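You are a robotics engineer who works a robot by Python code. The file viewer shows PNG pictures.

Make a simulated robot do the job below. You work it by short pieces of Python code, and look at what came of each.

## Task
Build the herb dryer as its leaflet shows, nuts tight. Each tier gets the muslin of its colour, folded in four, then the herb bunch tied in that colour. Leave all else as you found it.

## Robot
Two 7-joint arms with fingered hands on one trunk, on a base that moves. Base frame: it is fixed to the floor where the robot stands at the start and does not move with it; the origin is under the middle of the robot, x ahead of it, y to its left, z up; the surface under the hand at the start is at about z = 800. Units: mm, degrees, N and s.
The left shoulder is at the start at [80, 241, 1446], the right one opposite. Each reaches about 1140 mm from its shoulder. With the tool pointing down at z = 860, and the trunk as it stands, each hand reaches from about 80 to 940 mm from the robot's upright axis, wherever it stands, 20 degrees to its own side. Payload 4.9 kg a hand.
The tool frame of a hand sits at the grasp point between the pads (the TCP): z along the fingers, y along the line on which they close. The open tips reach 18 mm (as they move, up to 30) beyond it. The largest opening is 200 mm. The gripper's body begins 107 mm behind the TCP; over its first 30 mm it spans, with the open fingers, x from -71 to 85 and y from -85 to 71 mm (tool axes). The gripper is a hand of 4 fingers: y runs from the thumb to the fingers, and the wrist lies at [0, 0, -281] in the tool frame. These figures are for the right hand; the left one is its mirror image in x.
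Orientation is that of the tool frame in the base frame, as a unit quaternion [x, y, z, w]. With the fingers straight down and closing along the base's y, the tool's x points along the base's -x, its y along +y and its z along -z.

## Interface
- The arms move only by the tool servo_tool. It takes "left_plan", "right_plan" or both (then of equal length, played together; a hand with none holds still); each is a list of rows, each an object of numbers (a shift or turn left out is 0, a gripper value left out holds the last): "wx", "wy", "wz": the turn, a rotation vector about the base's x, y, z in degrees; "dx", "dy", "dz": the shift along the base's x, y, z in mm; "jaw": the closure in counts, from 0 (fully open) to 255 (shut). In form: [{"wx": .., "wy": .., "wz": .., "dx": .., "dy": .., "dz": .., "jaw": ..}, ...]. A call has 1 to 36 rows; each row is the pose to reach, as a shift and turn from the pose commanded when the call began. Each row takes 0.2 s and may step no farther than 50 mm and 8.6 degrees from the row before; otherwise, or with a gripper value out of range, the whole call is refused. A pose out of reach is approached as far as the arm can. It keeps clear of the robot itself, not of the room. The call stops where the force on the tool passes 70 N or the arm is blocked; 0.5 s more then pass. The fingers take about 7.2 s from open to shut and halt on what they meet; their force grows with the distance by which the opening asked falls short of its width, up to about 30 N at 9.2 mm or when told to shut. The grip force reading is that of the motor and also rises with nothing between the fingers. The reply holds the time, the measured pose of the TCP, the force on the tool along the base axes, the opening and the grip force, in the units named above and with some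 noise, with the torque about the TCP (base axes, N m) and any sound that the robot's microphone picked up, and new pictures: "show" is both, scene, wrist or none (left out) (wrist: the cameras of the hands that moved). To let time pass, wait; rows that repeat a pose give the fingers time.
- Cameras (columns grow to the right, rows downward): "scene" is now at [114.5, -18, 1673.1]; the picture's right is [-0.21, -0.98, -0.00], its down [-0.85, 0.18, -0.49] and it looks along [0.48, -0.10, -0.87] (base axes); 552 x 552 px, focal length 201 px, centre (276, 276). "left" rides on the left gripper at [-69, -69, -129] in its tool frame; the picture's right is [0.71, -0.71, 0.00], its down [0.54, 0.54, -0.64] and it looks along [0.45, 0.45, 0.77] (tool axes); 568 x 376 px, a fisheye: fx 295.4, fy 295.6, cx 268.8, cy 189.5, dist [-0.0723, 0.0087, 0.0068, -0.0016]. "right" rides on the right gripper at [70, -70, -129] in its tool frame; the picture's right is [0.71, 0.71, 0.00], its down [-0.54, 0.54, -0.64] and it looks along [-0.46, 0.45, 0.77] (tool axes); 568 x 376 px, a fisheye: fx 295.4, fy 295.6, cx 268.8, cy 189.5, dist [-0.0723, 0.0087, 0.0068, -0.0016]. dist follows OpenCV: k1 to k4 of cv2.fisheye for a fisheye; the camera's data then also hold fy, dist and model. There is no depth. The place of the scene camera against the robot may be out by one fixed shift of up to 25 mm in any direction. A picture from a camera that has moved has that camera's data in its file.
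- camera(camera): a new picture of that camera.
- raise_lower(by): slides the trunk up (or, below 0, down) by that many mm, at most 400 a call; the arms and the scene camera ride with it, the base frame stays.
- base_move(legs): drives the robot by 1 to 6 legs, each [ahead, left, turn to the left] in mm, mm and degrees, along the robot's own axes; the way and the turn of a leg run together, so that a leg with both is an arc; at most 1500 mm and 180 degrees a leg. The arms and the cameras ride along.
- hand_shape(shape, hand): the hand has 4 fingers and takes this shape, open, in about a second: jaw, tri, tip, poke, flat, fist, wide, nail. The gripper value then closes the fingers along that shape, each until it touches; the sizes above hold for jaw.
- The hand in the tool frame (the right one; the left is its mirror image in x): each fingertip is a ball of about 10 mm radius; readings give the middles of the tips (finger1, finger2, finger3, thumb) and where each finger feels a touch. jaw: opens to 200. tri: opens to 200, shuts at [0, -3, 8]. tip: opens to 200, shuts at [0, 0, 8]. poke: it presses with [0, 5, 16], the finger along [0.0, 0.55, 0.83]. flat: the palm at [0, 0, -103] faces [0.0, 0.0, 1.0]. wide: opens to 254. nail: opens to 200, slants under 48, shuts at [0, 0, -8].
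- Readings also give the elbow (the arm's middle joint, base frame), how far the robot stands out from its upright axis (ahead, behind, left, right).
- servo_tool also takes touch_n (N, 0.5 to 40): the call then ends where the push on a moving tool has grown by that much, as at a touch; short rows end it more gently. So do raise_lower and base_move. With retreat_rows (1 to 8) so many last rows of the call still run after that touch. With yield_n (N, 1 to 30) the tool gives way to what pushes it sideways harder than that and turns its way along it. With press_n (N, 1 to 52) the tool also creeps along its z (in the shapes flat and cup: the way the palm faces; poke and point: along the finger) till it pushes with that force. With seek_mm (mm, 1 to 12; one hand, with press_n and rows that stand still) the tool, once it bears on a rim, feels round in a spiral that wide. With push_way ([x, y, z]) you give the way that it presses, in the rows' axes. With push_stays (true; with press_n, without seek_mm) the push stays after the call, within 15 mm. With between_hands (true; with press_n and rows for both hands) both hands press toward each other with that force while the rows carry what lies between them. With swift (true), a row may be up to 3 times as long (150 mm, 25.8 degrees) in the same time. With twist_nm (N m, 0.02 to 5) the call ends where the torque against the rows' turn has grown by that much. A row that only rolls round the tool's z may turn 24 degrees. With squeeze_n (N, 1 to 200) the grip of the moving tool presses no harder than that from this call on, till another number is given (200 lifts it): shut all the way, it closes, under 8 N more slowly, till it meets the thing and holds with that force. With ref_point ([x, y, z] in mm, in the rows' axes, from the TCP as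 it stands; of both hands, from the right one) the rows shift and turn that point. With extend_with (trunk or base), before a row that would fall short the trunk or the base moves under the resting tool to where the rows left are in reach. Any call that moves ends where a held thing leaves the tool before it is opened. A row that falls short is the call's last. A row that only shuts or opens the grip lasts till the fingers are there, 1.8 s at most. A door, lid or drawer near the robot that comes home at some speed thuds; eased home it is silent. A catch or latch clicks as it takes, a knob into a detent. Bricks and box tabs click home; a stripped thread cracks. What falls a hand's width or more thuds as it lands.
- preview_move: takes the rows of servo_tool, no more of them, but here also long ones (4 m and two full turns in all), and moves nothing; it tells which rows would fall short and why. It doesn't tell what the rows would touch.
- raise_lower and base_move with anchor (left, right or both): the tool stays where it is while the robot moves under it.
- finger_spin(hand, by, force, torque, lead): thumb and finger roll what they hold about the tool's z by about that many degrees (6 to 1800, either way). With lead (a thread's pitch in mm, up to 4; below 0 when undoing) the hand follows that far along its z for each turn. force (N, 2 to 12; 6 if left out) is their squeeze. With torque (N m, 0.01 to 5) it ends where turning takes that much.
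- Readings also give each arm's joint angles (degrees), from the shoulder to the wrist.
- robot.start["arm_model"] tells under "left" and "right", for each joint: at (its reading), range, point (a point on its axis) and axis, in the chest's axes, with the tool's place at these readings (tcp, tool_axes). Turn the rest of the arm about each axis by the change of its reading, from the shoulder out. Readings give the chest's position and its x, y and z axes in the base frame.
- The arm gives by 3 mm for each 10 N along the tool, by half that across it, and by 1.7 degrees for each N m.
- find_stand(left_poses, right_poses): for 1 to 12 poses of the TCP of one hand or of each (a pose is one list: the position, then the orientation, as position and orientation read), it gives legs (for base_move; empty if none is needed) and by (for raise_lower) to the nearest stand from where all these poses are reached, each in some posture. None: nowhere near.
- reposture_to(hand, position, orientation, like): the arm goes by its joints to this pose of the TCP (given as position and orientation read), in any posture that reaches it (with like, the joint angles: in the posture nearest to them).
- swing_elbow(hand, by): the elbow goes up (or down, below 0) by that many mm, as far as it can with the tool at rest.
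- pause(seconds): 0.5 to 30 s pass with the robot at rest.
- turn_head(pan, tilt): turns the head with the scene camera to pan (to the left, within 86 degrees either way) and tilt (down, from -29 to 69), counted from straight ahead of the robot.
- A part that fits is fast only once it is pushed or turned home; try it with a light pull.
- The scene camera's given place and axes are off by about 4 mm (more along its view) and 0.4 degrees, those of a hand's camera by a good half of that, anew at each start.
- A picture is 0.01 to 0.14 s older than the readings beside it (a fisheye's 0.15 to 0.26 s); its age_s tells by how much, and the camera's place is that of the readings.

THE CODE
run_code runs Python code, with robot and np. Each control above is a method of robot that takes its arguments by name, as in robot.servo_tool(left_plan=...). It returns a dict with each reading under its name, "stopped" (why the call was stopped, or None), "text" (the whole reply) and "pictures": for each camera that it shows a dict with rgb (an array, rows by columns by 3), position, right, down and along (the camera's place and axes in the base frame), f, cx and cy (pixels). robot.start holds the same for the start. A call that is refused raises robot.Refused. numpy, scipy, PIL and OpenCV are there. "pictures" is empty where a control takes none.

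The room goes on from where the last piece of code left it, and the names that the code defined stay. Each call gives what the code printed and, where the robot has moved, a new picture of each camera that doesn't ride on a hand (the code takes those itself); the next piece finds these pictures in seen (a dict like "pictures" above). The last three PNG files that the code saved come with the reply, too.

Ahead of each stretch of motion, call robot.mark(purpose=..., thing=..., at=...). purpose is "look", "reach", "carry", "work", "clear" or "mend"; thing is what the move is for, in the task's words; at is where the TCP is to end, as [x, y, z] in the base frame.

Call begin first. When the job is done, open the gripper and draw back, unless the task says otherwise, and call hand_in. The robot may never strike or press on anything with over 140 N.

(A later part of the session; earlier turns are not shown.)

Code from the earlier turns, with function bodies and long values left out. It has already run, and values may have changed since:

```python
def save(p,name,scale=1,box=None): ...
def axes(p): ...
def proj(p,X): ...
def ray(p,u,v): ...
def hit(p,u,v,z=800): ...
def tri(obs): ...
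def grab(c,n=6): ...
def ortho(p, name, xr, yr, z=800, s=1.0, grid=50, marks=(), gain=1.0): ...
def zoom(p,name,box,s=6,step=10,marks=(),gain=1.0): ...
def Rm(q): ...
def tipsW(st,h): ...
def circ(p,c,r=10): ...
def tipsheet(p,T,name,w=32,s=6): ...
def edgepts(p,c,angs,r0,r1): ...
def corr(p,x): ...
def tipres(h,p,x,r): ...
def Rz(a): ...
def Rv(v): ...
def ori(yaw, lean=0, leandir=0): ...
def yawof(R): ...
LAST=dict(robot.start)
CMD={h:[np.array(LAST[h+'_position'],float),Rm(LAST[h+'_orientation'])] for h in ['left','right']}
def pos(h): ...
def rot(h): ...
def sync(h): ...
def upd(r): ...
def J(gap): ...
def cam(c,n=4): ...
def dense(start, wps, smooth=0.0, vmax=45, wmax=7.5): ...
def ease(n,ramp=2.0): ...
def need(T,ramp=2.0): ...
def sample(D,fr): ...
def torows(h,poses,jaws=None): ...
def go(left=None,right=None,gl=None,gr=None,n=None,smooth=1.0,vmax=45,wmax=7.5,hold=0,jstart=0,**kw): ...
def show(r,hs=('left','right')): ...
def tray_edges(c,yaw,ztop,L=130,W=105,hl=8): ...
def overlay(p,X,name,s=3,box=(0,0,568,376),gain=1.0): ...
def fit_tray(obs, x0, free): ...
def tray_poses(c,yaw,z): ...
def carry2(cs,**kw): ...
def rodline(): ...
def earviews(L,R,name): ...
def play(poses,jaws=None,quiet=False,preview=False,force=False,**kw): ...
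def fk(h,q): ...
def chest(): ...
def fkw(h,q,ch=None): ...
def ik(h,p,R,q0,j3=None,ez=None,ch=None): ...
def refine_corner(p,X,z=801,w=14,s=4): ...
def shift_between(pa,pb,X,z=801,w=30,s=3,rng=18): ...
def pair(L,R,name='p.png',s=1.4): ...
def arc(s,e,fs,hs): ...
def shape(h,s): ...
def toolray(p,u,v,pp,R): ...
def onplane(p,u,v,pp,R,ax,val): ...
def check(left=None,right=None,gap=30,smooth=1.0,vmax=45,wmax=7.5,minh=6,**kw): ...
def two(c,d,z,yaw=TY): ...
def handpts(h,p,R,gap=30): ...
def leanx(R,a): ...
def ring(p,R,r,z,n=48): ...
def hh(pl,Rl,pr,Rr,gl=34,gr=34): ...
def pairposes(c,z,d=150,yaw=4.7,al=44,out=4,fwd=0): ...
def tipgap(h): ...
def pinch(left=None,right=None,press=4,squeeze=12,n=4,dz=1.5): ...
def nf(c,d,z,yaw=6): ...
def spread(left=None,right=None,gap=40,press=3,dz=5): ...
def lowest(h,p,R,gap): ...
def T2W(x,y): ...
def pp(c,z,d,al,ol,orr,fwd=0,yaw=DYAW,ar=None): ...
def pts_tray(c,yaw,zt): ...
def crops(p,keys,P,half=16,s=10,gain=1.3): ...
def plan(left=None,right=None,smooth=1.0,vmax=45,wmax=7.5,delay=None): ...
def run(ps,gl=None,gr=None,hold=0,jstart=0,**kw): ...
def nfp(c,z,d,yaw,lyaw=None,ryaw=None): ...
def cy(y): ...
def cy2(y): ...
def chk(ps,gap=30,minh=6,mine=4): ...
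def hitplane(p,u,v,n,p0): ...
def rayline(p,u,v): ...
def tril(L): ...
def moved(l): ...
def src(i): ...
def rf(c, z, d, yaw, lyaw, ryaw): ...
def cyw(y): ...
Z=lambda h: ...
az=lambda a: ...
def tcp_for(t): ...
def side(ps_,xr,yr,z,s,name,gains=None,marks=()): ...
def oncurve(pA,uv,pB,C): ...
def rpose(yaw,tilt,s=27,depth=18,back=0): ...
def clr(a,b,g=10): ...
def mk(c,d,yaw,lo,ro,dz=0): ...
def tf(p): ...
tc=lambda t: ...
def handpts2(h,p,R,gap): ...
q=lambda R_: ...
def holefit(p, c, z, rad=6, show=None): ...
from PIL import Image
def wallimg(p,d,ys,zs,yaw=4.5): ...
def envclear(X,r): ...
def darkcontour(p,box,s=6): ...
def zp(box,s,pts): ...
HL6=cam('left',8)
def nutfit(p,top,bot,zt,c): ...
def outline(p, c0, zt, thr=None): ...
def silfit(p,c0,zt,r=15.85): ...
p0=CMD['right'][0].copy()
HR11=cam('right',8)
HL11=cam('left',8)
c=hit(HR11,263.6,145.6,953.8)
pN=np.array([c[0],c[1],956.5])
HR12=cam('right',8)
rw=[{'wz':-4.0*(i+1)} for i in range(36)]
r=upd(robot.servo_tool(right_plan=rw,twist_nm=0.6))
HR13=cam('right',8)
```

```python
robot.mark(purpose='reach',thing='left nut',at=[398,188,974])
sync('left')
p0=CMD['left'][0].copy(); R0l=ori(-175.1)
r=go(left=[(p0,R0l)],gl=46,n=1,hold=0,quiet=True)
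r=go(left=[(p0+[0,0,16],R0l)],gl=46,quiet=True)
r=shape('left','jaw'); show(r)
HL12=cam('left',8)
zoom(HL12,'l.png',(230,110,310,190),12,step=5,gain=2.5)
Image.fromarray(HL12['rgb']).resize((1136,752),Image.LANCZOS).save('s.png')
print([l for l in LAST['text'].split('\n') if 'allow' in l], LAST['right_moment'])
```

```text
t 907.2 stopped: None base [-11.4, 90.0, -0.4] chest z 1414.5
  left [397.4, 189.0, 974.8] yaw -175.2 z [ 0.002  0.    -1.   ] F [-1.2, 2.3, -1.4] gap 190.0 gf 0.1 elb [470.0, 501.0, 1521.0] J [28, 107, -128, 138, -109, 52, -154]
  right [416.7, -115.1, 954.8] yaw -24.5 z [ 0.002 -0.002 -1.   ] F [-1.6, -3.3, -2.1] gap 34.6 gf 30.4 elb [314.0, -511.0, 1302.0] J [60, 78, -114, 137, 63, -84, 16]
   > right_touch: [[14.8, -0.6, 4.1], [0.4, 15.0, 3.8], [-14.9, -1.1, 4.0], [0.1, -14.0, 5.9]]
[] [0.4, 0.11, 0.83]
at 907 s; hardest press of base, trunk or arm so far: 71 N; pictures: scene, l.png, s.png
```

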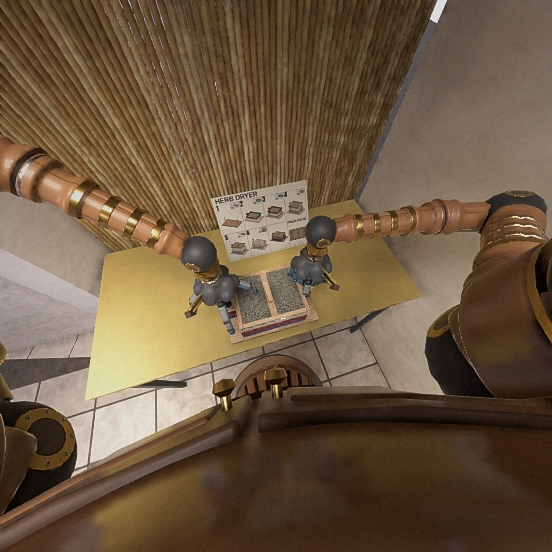

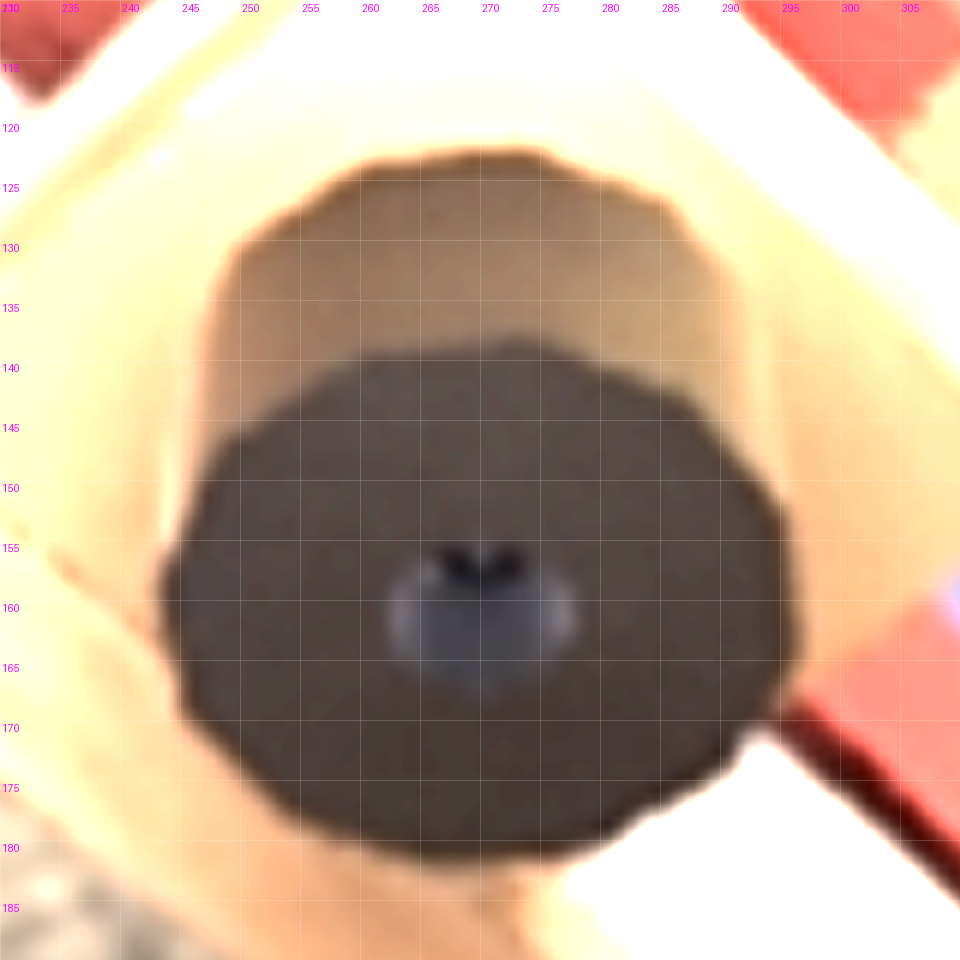

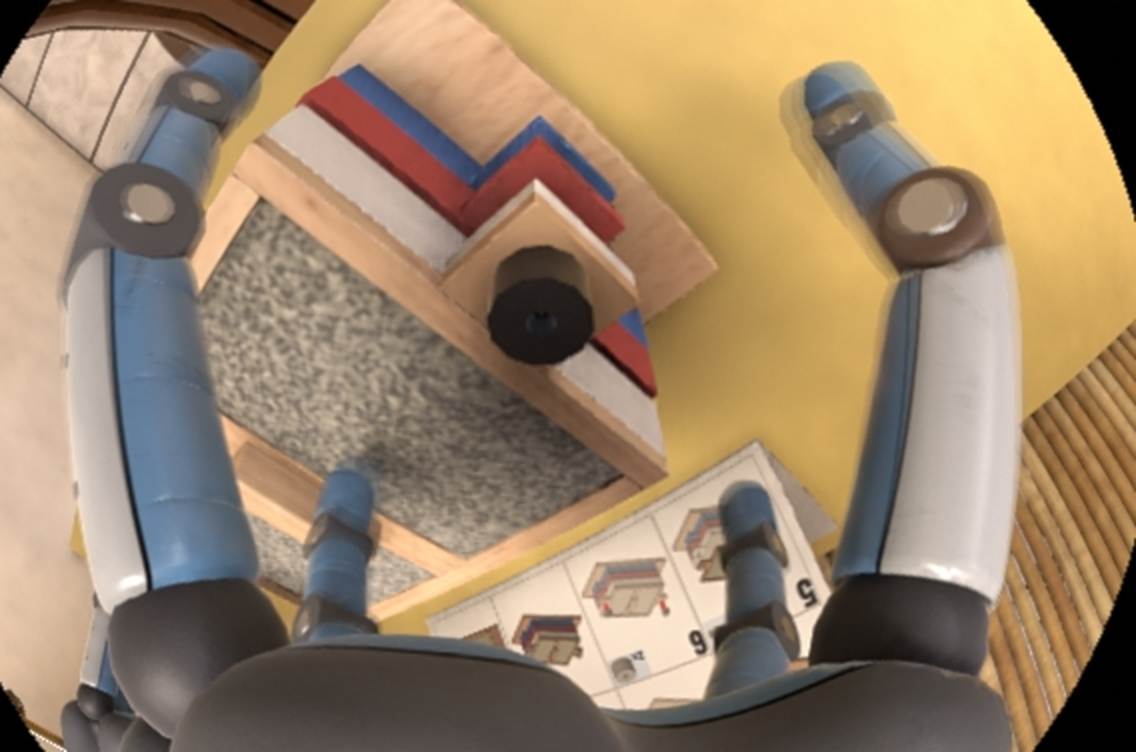

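```python
def rollrows(total,step=22,jaw=None):
    n=int(np.ceil(abs(total)/step))+1
    w=np.ones(n); w[0]=w[-1]=0.5; a=np.cumsum(w)/w.sum()*total
    return [dict(wz=float(x),**({} if jaw is None else {'jaw':J(jaw)})) for x in a]
def roll(h,total,step=22,jaw=None,**kw):
    rw=rollrows(total,step,jaw)
    tx=robot.preview_move(**{h+'_plan':rw})['text']
    assert tx.startswith('every row is in reach'),tx
    r=upd(robot.servo_tool(**{h+'_plan':rw},**kw))
    if r['stopped']: sync(h)
    else: CMD[h]=[CMD[h][0],Rz(total)@CMD[h][1]]
    return r
robot.mark(purpose='reach',thing='left nut',at=[398,188,959.5])
r=roll('left',315,jaw=46); show(r,('left',)); print(LAST['left_fingertips'])
assert not r['stopped']
HL13=cam('left',6)
zoom(HL13,'l.png',(210,100,330,220),8,step=10,gain=2.0,marks=[np.array([398,188.4,959])])
print(CMD['left'][0],pos('left'))
```

```text
t 911.0 stopped: None base [-11.4, 90.0, -0.4] chest z 1415.4
  left [397.5, 189.0, 974.8] yaw 140.2 z [-0.001 -0.002 -1.   ] F [-1.4, 1.9, 0.5] gap 46.4 gf 0.1 elb [351.0, 598.0, 1194.0] J [50, 62, -105, 138, -120, 101, 139]
   > right_touch: [[14.8, -0.7, 4.0], [0.3, 13.9, 4.3], [-14.7, -1.3, 4.5], [-0.3, -13.7, 5.5]]
[[-32.7, -0.5, 7.8], [0.5, 31.3, 8.1], [32.5, -0.1, 8.5], [-0.3, -33.1, 8.6]]
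[398.1 188.1 974.8] [397.5 189.  974.8]
at 911 s; hardest press of base, trunk or arm so far: 71 N; pictures: scene, l.png
```

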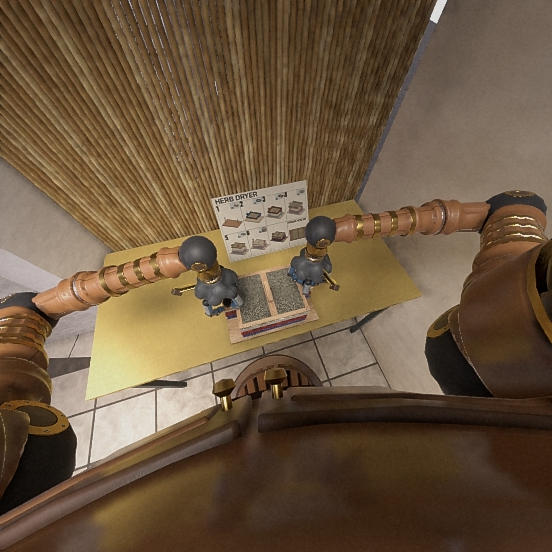

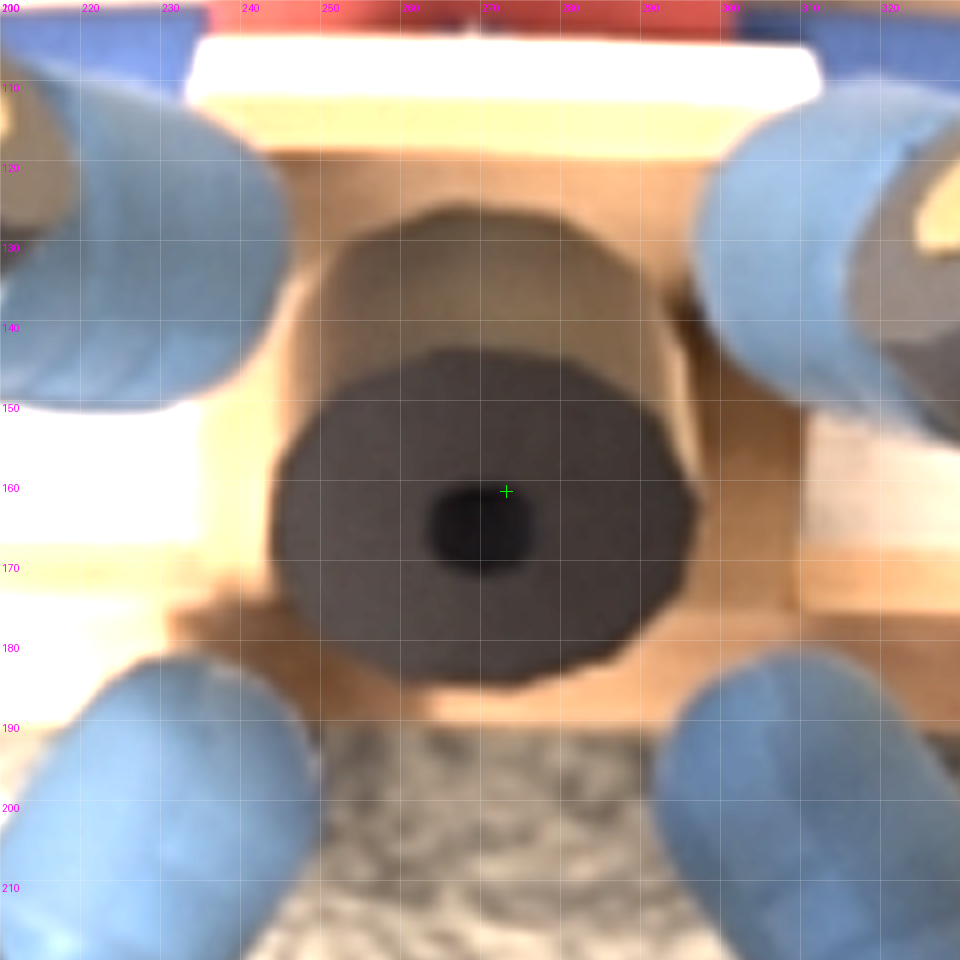

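```python
print(tri([(HL12,270.2,161),(HL13,270,165.7)]), hit(HL12,270.2,161,959), hit(HL13,270,165.7,959))
r=go(left=[(np.array([398.6,186.4,959.5]),CMD['left'][1])],gl=46,vmax=10)
r=go(left=[(CMD['left'][0],CMD['left'][1])],gl=0,n=1,hold=1,squeeze_n=18)
T=tipsW(LAST,'left'); print(LAST['left_fingertips'],T.mean(0),LAST['left_moment'])
HL14=cam('left',6)
zoom(HL14,'l.png',(210,100,330,220),8,step=10,gain=2.0,marks=[pos('left')])
```

```text
(array([395.66677393, 188.61123063, 962.3209804 ]), array([1., 1.])) [396.74248026 188.0936701  959.        ] [396.35441019 185.16387273 959.        ]
t 914.3 stopped: None base [-11.4, 90.0, -0.4] chest z 1414.9
  left [397.7, 187.4, 960.2] yaw 140.0 z [ 0. -0. -1.] F [-1.8, 2.6, 1.4] gap 46.4 gf 0.1 elb [364.0, 601.0, 1215.0] J [49, 65, -108, 137, -120, 97, 141]
   > left_touch: [[-30.0, 1.5, 18.8], -, -, -]
   > right_touch: [[14.8, -1.2, 3.7], [-0.1, 15.3, 4.8], [-16.4, -0.7, 3.9], [0.7, -13.7, 6.0]]
t 916.6 stopped: None base [-11.5, 90.0, -0.4] chest z 1414.9
  left [397.4, 186.5, 959.6] yaw 139.9 z [-0.003 -0.003 -1.   ] F [-3.3, -0.1, 2.1] gap 34.8 gf 17.7 elb [363.0, 601.0, 1214.0] J [49, 65, -108, 137, -120, 96, 141]
   > left_touch: [[-17.4, -2.8, 8.4], [-2.3, 12.4, 6.2], [14.0, 0.7, 7.8], [1.4, -16.5, 4.5]]
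   > right_touch: [[14.7, -0.7, 4.3], [0.5, 14.8, 3.6], [-15.3, -0.9, 3.4], [-0.3, -13.7, 5.9]]
[[-22.7, -2.1, 6.4], [-1.2, 20.2, 5.6], [21.1, 0.3, 7.1], [-0.2, -23.7, 5.1]] [397.66094309 187.97786009 953.54455094] [-0.45, -0.3, 0.02]
at 917 s; hardest press of base, trunk or arm so far: 71 N; pictures: scene, l.png
```

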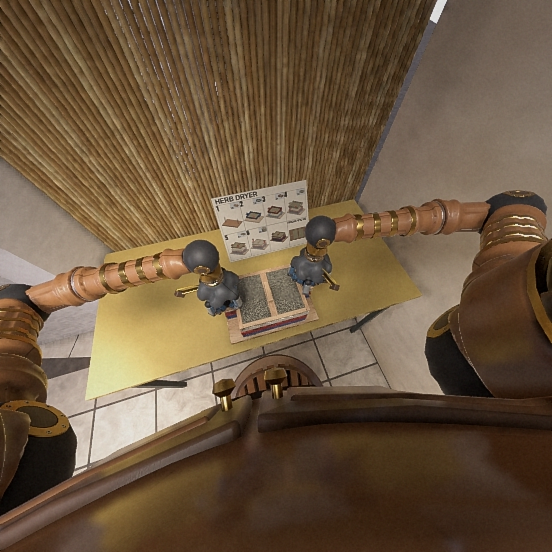

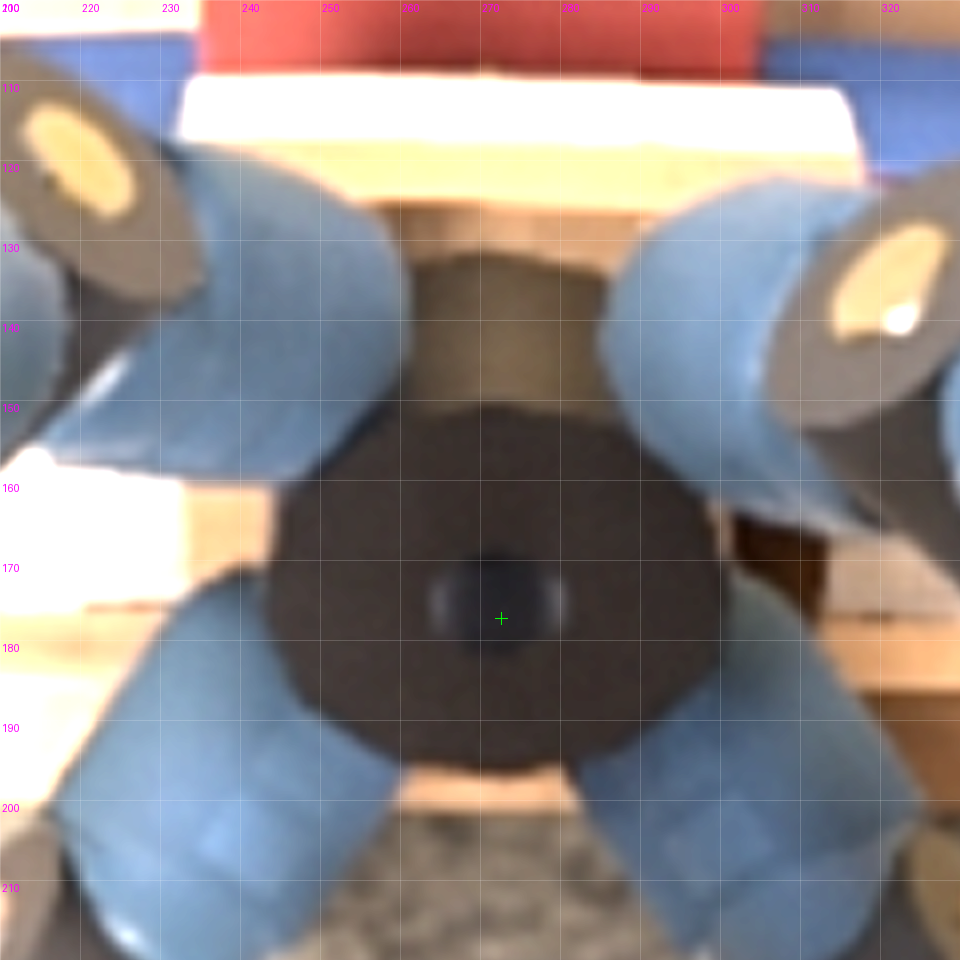

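```python
sc=cam('scene',10)
zoom(sc,'s.png',(220,295,320,350),11,step=0,gain=1.1)
a=zoom(HL6,None,(110,20,360,270),3.2,step=0); b=zoom(HL12,None,(110,20,360,270),3.2,step=0)
I=Image.new('RGB',(1600,800)); I.paste(a,(0,0)); I.paste(b,(800,0)); I.save('r.png')
zoom(HL13,'l.png',(90,10,450,230),4,step=0)
```

```text
at 919 s; hardest press of base, trunk or arm so far: 71 N; pictures: s.png, r.png, l.png
```

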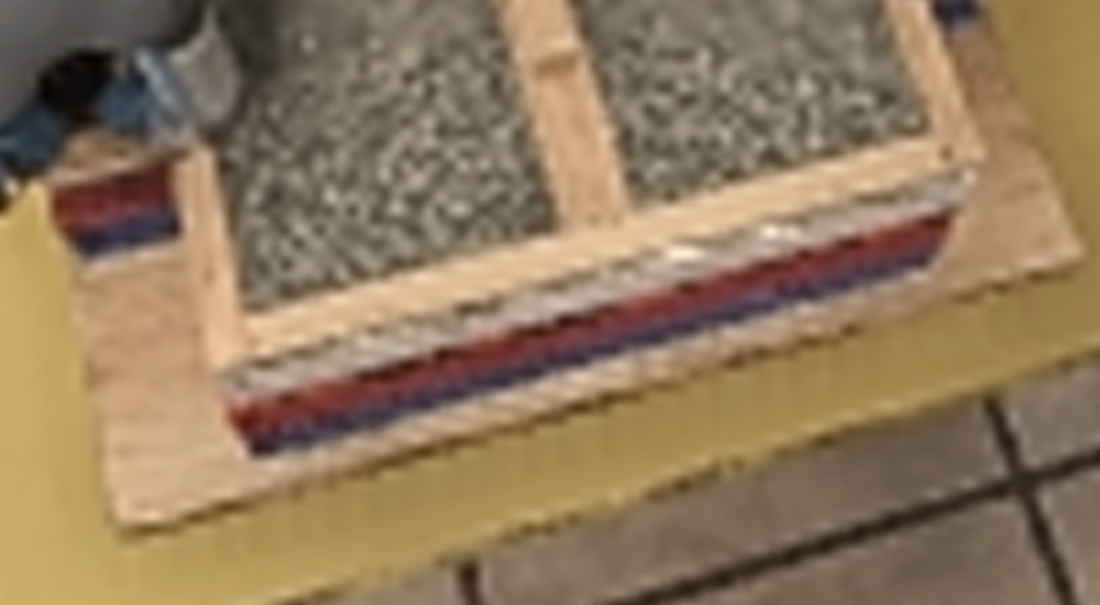

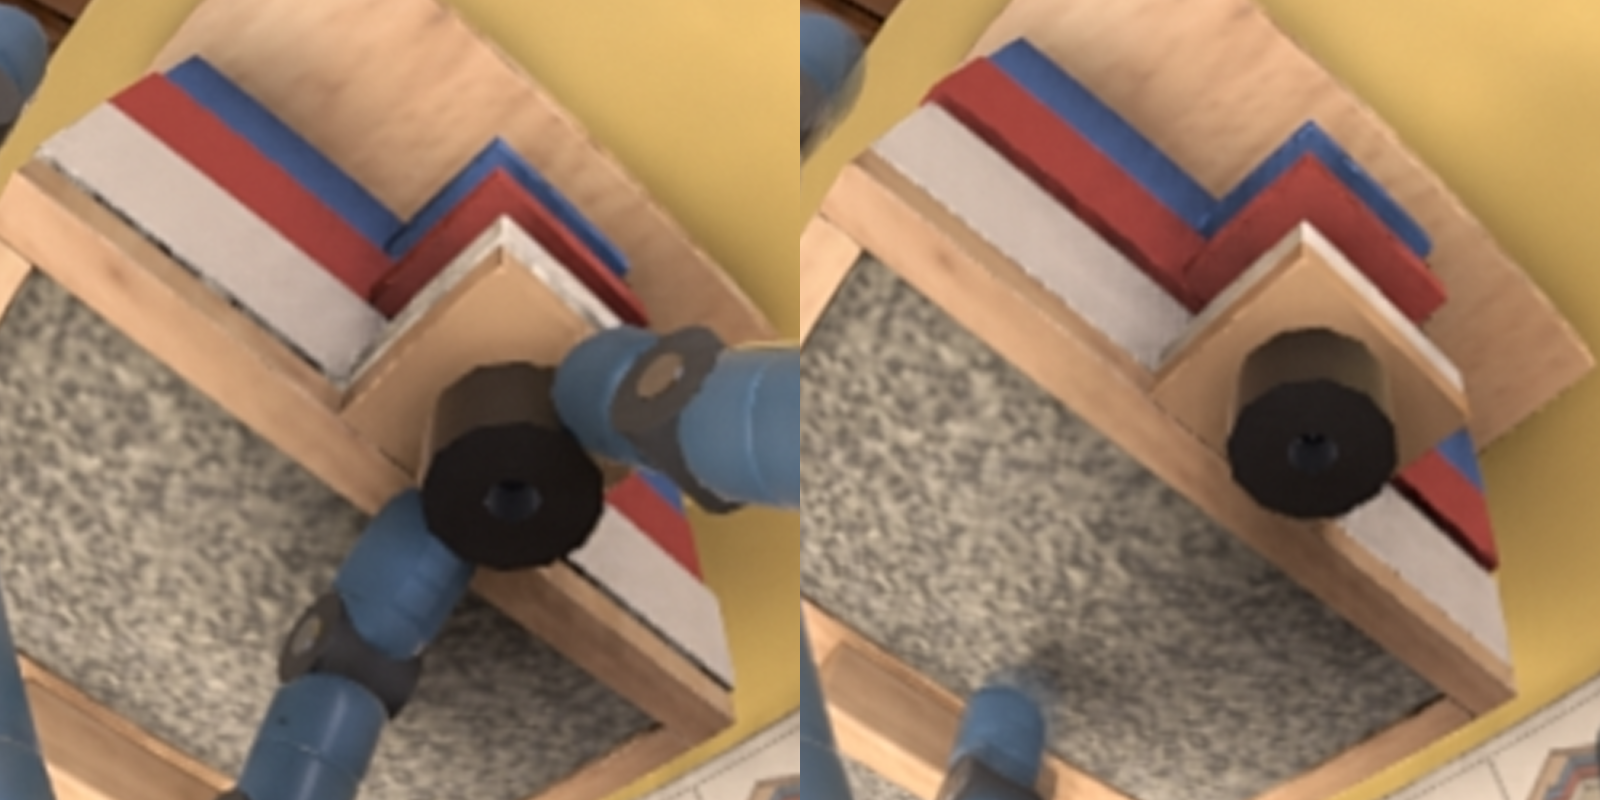

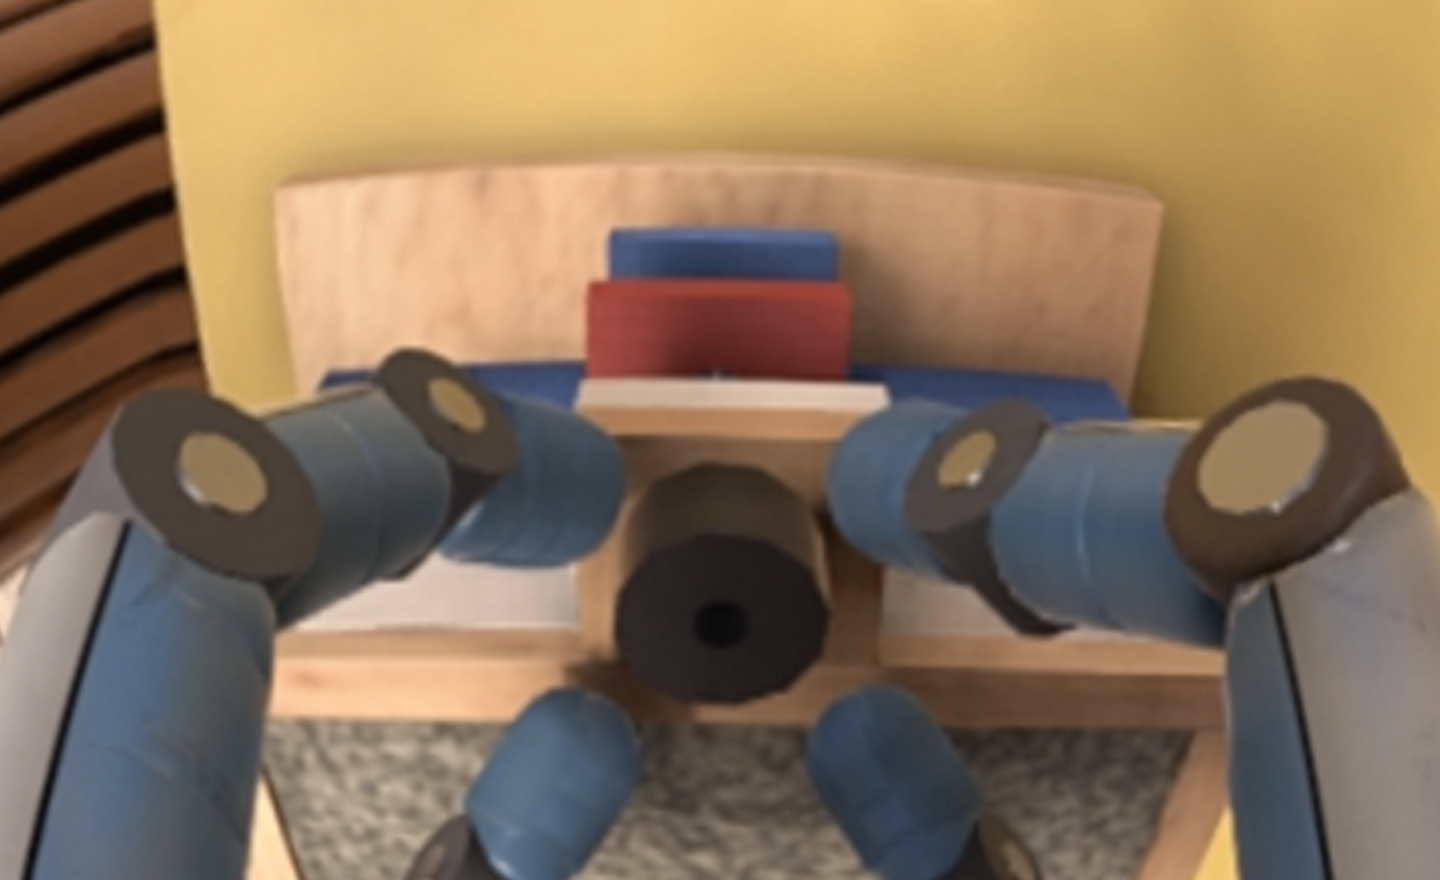

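```python
robot.mark(purpose='work',thing='left nut',at=[397.6,188.7,956])
rw=[{'wz':-float(a)} for a in np.cumsum(np.r_[4.0,np.full(34,8.5),7.0])]
print(rw[-1])
print(robot.preview_move(left_plan=rw)['text'][:60])
r=upd(robot.servo_tool(left_plan=rw,press_n=12,twist_nm=0.6,ref_point=[0.2,2.2,0])); show(r); sync('left')
T=tipsW(LAST,'left'); print(LAST['left_fingertips'],T.mean(0),LAST['left_moment'],LAST['right_moment'])
HL15=cam('left',6)
zoom(HL15,'l.png',(110,20,360,270),4,step=0,gain=1.3)
```

```text
{'wz': -300.0}
every row is in reach
left fingertips at the last pose, as n
t 926.9 stopped: None base [-11.5, 90.0, -0.4] chest z 1414.9
  left [399.6, 187.4, 956.7] yaw -160.0 z [ 0.002  0.    -1.   ] F [-3.3, -0.7, 9.7] gap 34.2 gf 17.9 elb [480.0, 435.0, 1561.0] J [19, 113, -139, 137, -112, 41, -132]
  right [416.5, -115.2, 954.8] yaw -24.7 z [ 0.003 -0.003 -1.   ] F [-0.2, -1.4, -2.1] gap 34.6 gf 29.5 elb [314.0, -511.0, 1302.0] J [59, 78, -114, 137, 63, -84, 16]
   > left_touch: [[-17.1, -2.9, 8.0], [-1.9, 13.9, 7.2], [14.5, 0.1, 9.7], [0.4, -16.9, 5.1]]
   > right_touch: [[15.6, -0.7, 3.9], [0.2, 16.7, 4.0], [-15.0, -1.8, 3.4], [0.1, -13.9, 4.9]]
[[-23.3, -1.0, 7.5], [-1.2, 19.6, 6.6], [20.3, 0.1, 6.5], [-0.2, -23.7, 5.1]] [398.15096686 188.19971394 950.27241215] [0.06, -0.19, 0.1] [0.39, 0.07, 0.75]
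at 927 s; hardest press of base, trunk or arm so far: 71 N; pictures: scene, l.png
```

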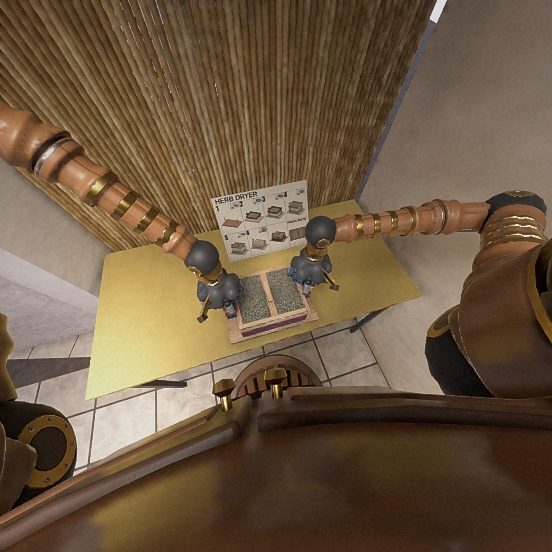

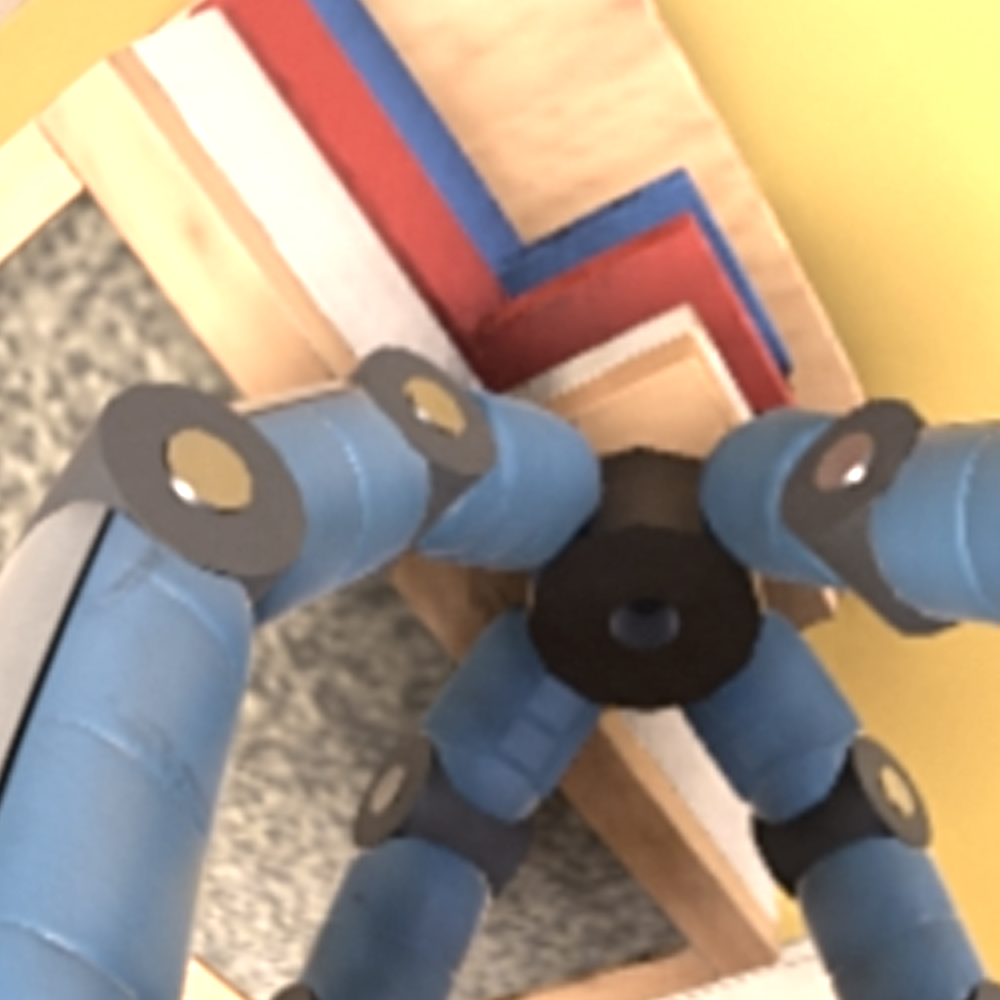

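```python
cL=np.array([397.9,188.4])
robot.mark(purpose='work',thing='left nut',at=[397.9,188.4,958])
def rewind(z,yaw0,yaw1,gap=44):
    r=go(left=[(np.array([*(cL+[0.4,-0.4]),z]),ori(yaw0))],gl=gap,n=2,quiet=True)
    r=roll('left',yaw1-yaw0,jaw=gap); show(r,('left',))
    assert not r['stopped']
rewind(958.8,-160,140)
print(LAST['left_fingertips'])
HL16=cam('left',6)
zoom(HL16,'l.png',(210,100,330,220),8,step=10,gain=2.0,marks=[pos('left')])
```

```text
t 931.5 stopped: None base [-11.4, 90.0, -0.4] chest z 1414.4
  left [398.9, 189.4, 956.3] yaw 139.7 z [ 0. -0. -1.] F [-2.2, 5.3, 5.4] gap 39.5 gf 0.1 elb [344.0, 599.0, 1185.0] J [51, 61, -107, 137, -122, 100, 138]
   > left_touch: [[-27.9, 0.9, 18.9], [2.1, 20.0, 14.7], [18.2, 0.6, 13.6], -]
   > right_touch: [[15.0, -1.5, 3.8], [0.3, 14.4, 3.8], [-14.9, -1.1, 3.6], [-0.1, -14.1, 5.7]]
[[-30.5, -4.8, 8.3], [7.3, 23.6, 6.4], [21.7, -3.4, 6.4], [-0.2, -25.0, 5.2]]
at 932 s; hardest press of base, trunk or arm so far: 71 N; pictures: scene, l.png
```

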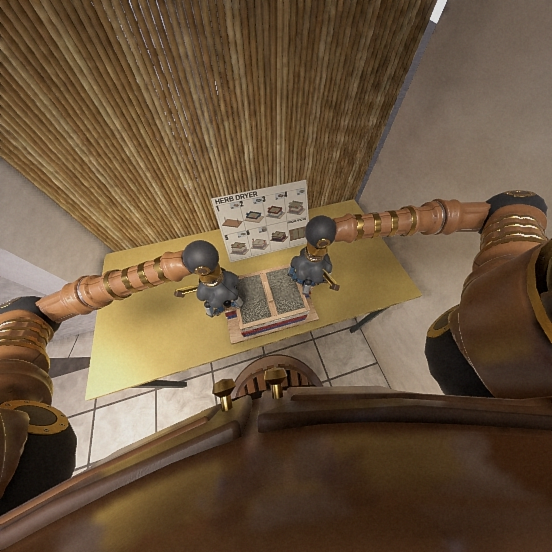

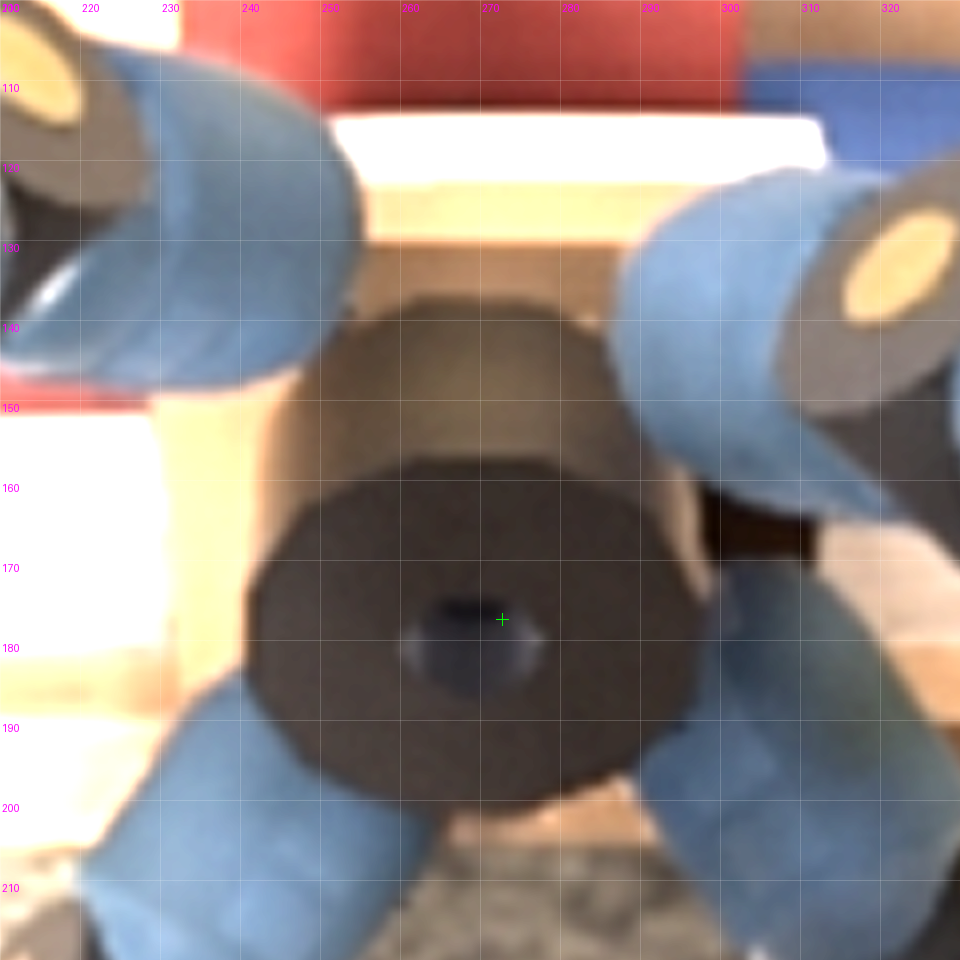

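```python
robot.mark(purpose='mend',thing='left nut',at=[397.9,188.4,960])
r=go(left=[(CMD['left'][0]+[-0.6,-0.4,5.0],CMD['left'][1])],gl=46,n=2)
print(LAST['left_fingertips'])
CMD['left'][0]=pos('left').copy()
HL17=cam('left',8)
zoom(HL17,'l.png',(210,100,330,220),8,step=10,gain=2.0,marks=[pos('left')])
```

```text
t 932.4 stopped: None base [-11.4, 90.0, -0.4] chest z 1414.9
  left [397.6, 188.3, 959.4] yaw 139.7 z [ 0. -0. -1.] F [-2.9, 0.5, 0.9] gap 41.4 gf 0.2 elb [354.0, 600.0, 1200.0] J [50, 63, -108, 137, -121, 99, 139]
   > right_touch: [[14.9, -1.7, 4.4], [0.0, 15.8, 3.8], [-15.4, -0.9, 4.2], [-0.5, -13.6, 6.0]]
[[-25.5, 4.7, 5.4], [-0.5, 25.9, 7.8], [27.4, 0.7, 7.9], [0.4, -26.3, 5.6]]
at 932 s; hardest press of base, trunk or arm so far: 71 N; pictures: scene, l.png
```

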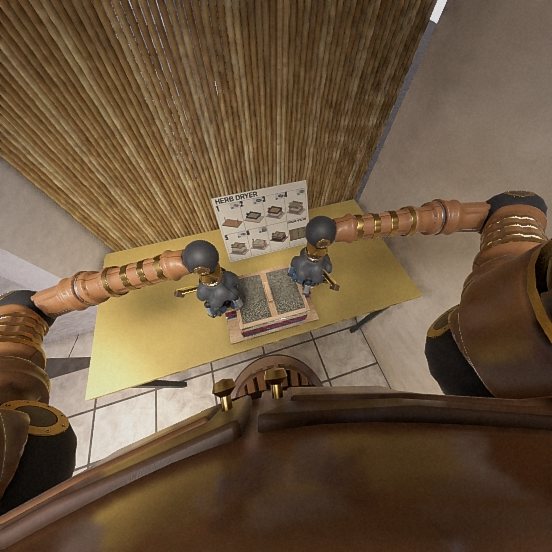

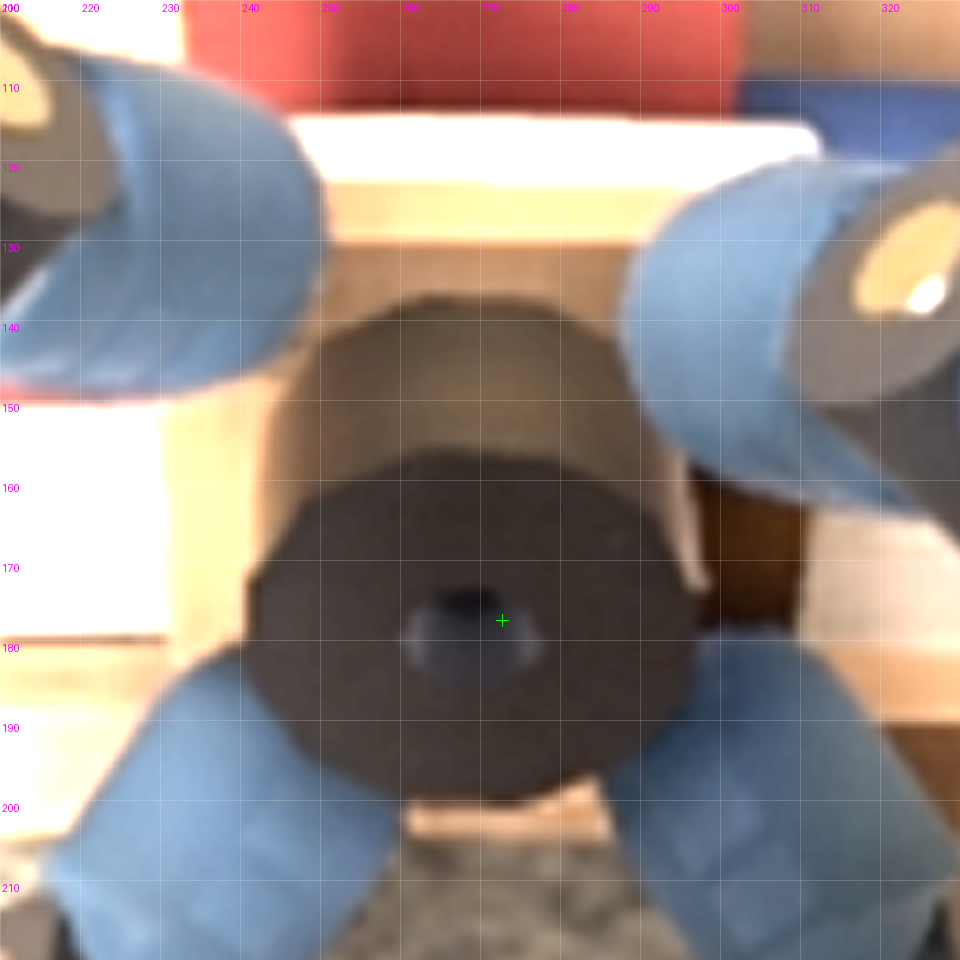

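```python
r=robot.camera(camera='left'); print(r['text'][:1500])
print(HL16['position'],HL17['position'],r['pictures']['left']['position'])
A=HL16['rgb'].astype(float).mean(2); B=HL17['rgb'].astype(float).mean(2)
Image.fromarray(np.clip(np.dstack([A,B,B]),0,255).astype(np.uint8)).resize((1420,940),Image.LANCZOS).save('l.png')
Image.fromarray(r['pictures']['left']['rgb']).resize((1136,752),Image.LANCZOS).save('s.png')
```

```text
taken
[ 388.6876982   285.94320092 1081.63251725] [ 387.38825778  284.74507055 1084.63171035] [ 389.2  286.  1088.7]
at 932 s; hardest press of base, trunk or arm so far: 71 N; pictures: l.png, s.png
```

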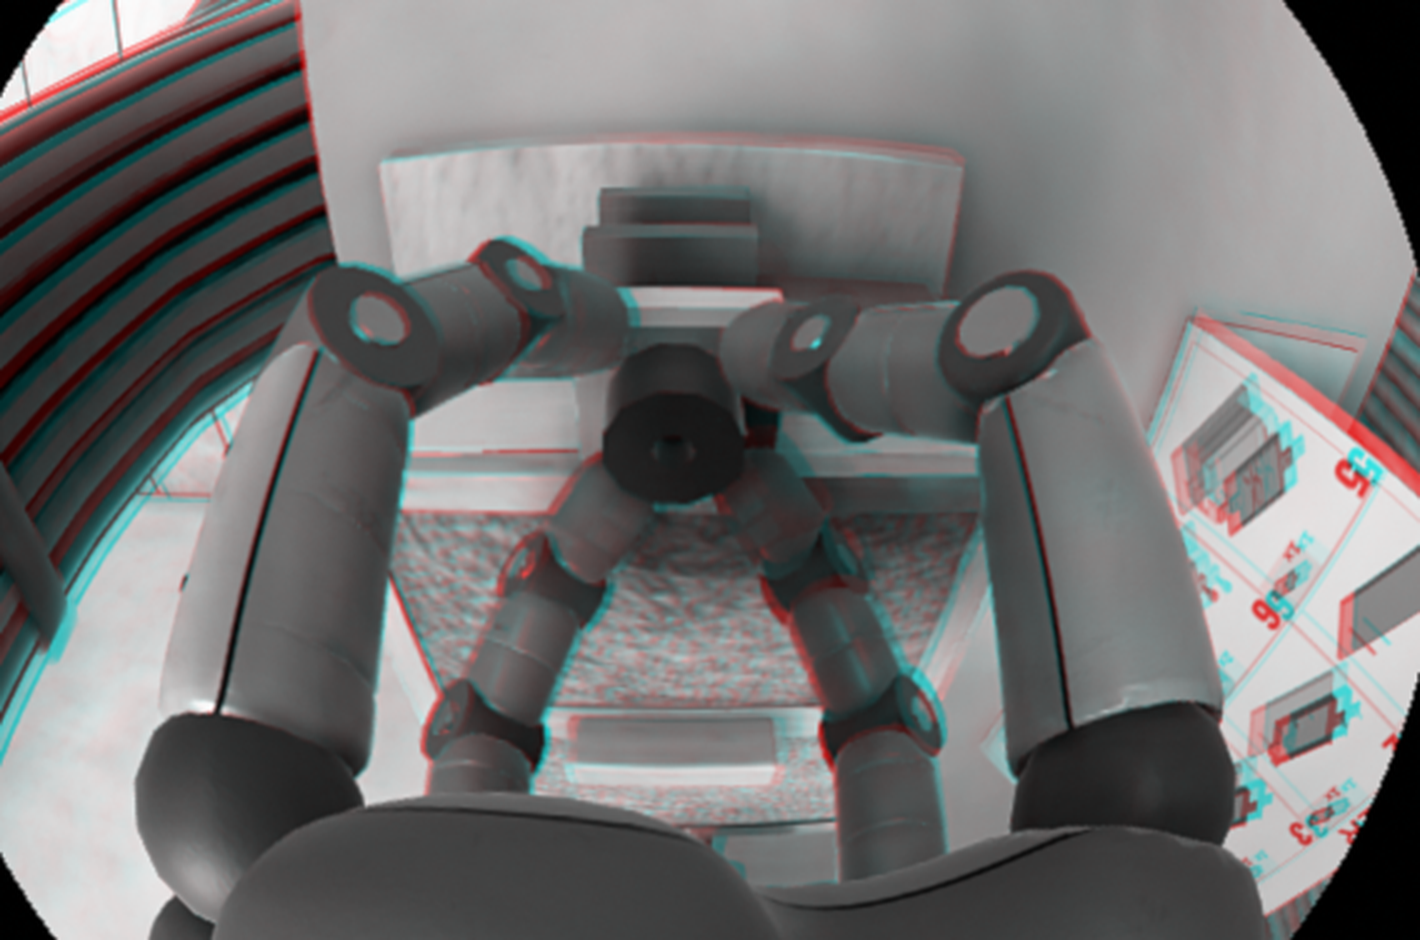

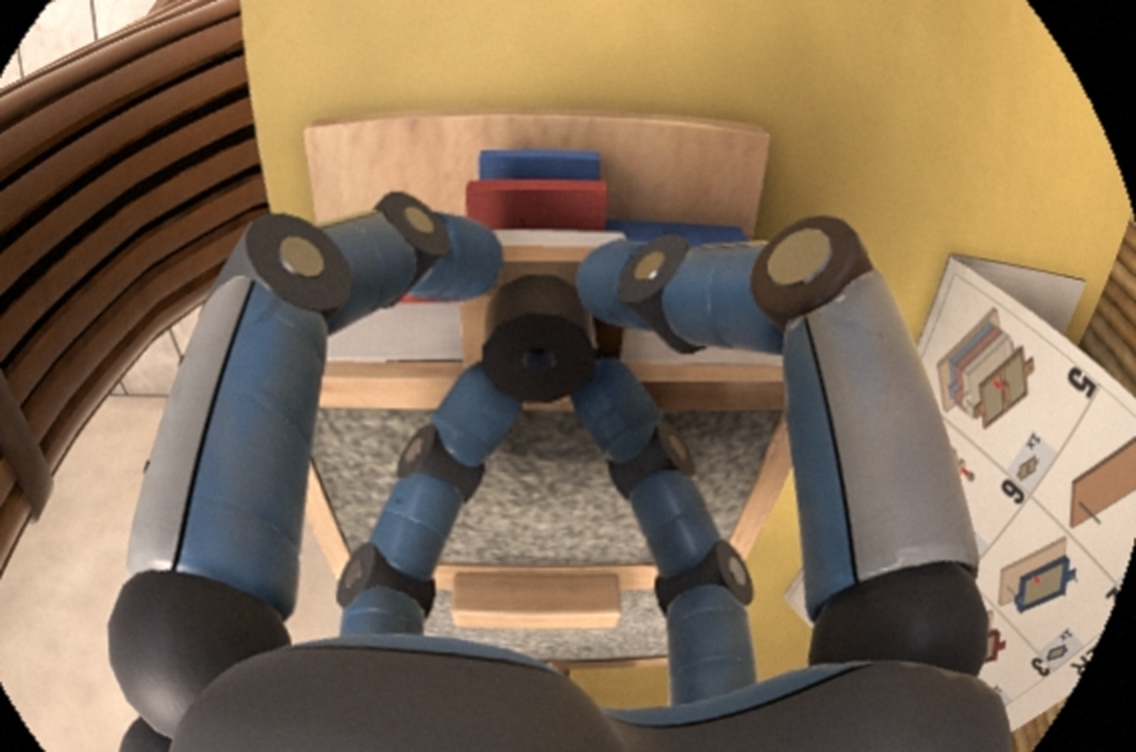

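```python
robot.mark(purpose='work',thing='left nut',at=[397.7,188.4,956])
r=go(left=[(CMD['left'][0],CMD['left'][1])],gl=0,n=1,hold=1,squeeze_n=18)
T=tipsW(LAST,'left'); print(LAST['left_fingertips'],T.mean(0),LAST['left_moment'])
tc=np.array(LAST['left_touch'],float) if all(t is not None and len(t)==3 for t in LAST['left_touch']) else None
ft=np.array(LAST['left_fingertips']); e=np.array([(ft[0,0]+ft[2,0])/2,(ft[1,1]+ft[3,1])/2,0]); print('ecc tool',e,'world',rot('left')@e)
```

```text
t 934.1 stopped: None base [-11.5, 90.0, -0.4] chest z 1414.9
  left [397.9, 188.0, 958.8] yaw 139.9 z [ 0.001 -0.003 -1.   ] F [-3.8, -1.9, -0.3] gap 29.1 gf 18.1 elb [353.0, 601.0, 1199.0] J [50, 63, -108, 137, -121, 99, 139]
   > left_touch: [[-17.4, -0.8, 7.5], [-1.5, 15.9, 6.7], [15.1, 0.8, 8.1], [0.2, -16.0, 7.5]]
   > right_touch: [[15.1, -1.0, 3.9], [0.0, 16.1, 4.0], [-15.0, -0.2, 4.8], [-0.2, -14.1, 5.6]]
[[-22.4, 0.4, 7.2], [0.0, 22.2, 6.8], [22.4, 0.2, 8.4], [0.6, -23.2, 7.2]] [398.08796524 187.96078617 951.40029519] [-0.03, -0.65, 0.16]
ecc tool [ 0.  -0.5  0. ] world [ 0.32228039  0.38227607 -0.00059637]
at 934 s; hardest press of base, trunk or arm so far: 71 N; pictures: scene
```

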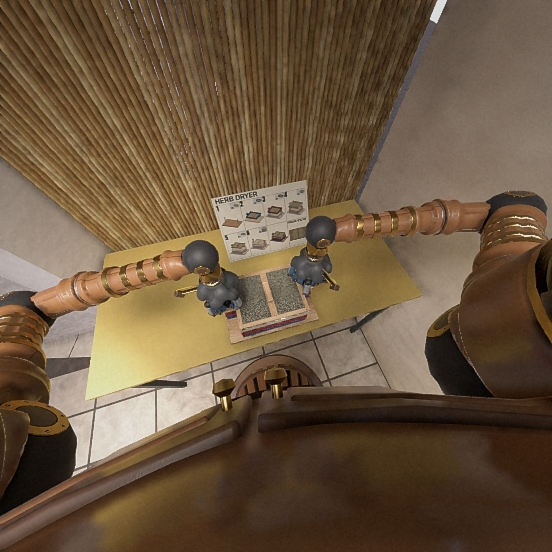

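```python
r=roll('left',-300,step=18,press_n=10,twist_nm=0.6); show(r,('left',))
print(LAST['left_fingertips'],LAST['left_moment'],LAST['right_moment'])
zpress=pos('left')[2]; Fp=LAST['left_ft_force'][2]
HL18=cam('left',6)
zoom(HL18,'l.png',(210,100,330,220),8,step=10,gain=2.0,marks=[pos('left')])
```

```text
t 939.0 stopped: None base [-11.4, 90.0, -0.4] chest z 1414.9
  left [398.6, 188.3, 957.0] yaw -160.3 z [ 0.002  0.    -1.   ] F [-0.6, 1.9, 8.8] gap 29.9 gf 17.7 elb [480.0, 447.0, 1553.0] J [21, 112, -137, 137, -112, 43, -133]
   > left_touch: [[-16.6, -2.2, 7.3], [-2.1, 15.1, 7.5], [15.1, 0.9, 7.9], [0.8, -16.2, 7.2]]
   > right_touch: [[15.1, -0.8, 4.1], [0.1, 15.5, 3.6], [-15.2, 0.2, 4.1], [0.0, -13.9, 6.6]]
[[-22.9, 0.2, 6.4], [0.0, 22.2, 6.8], [20.4, 0.3, 7.8], [0.6, -23.2, 7.2]] [-0.03, -0.26, 0.06] [0.24, 0.05, 0.78]
at 939 s; hardest press of base, trunk or arm so far: 71 N; pictures: scene, l.png
```

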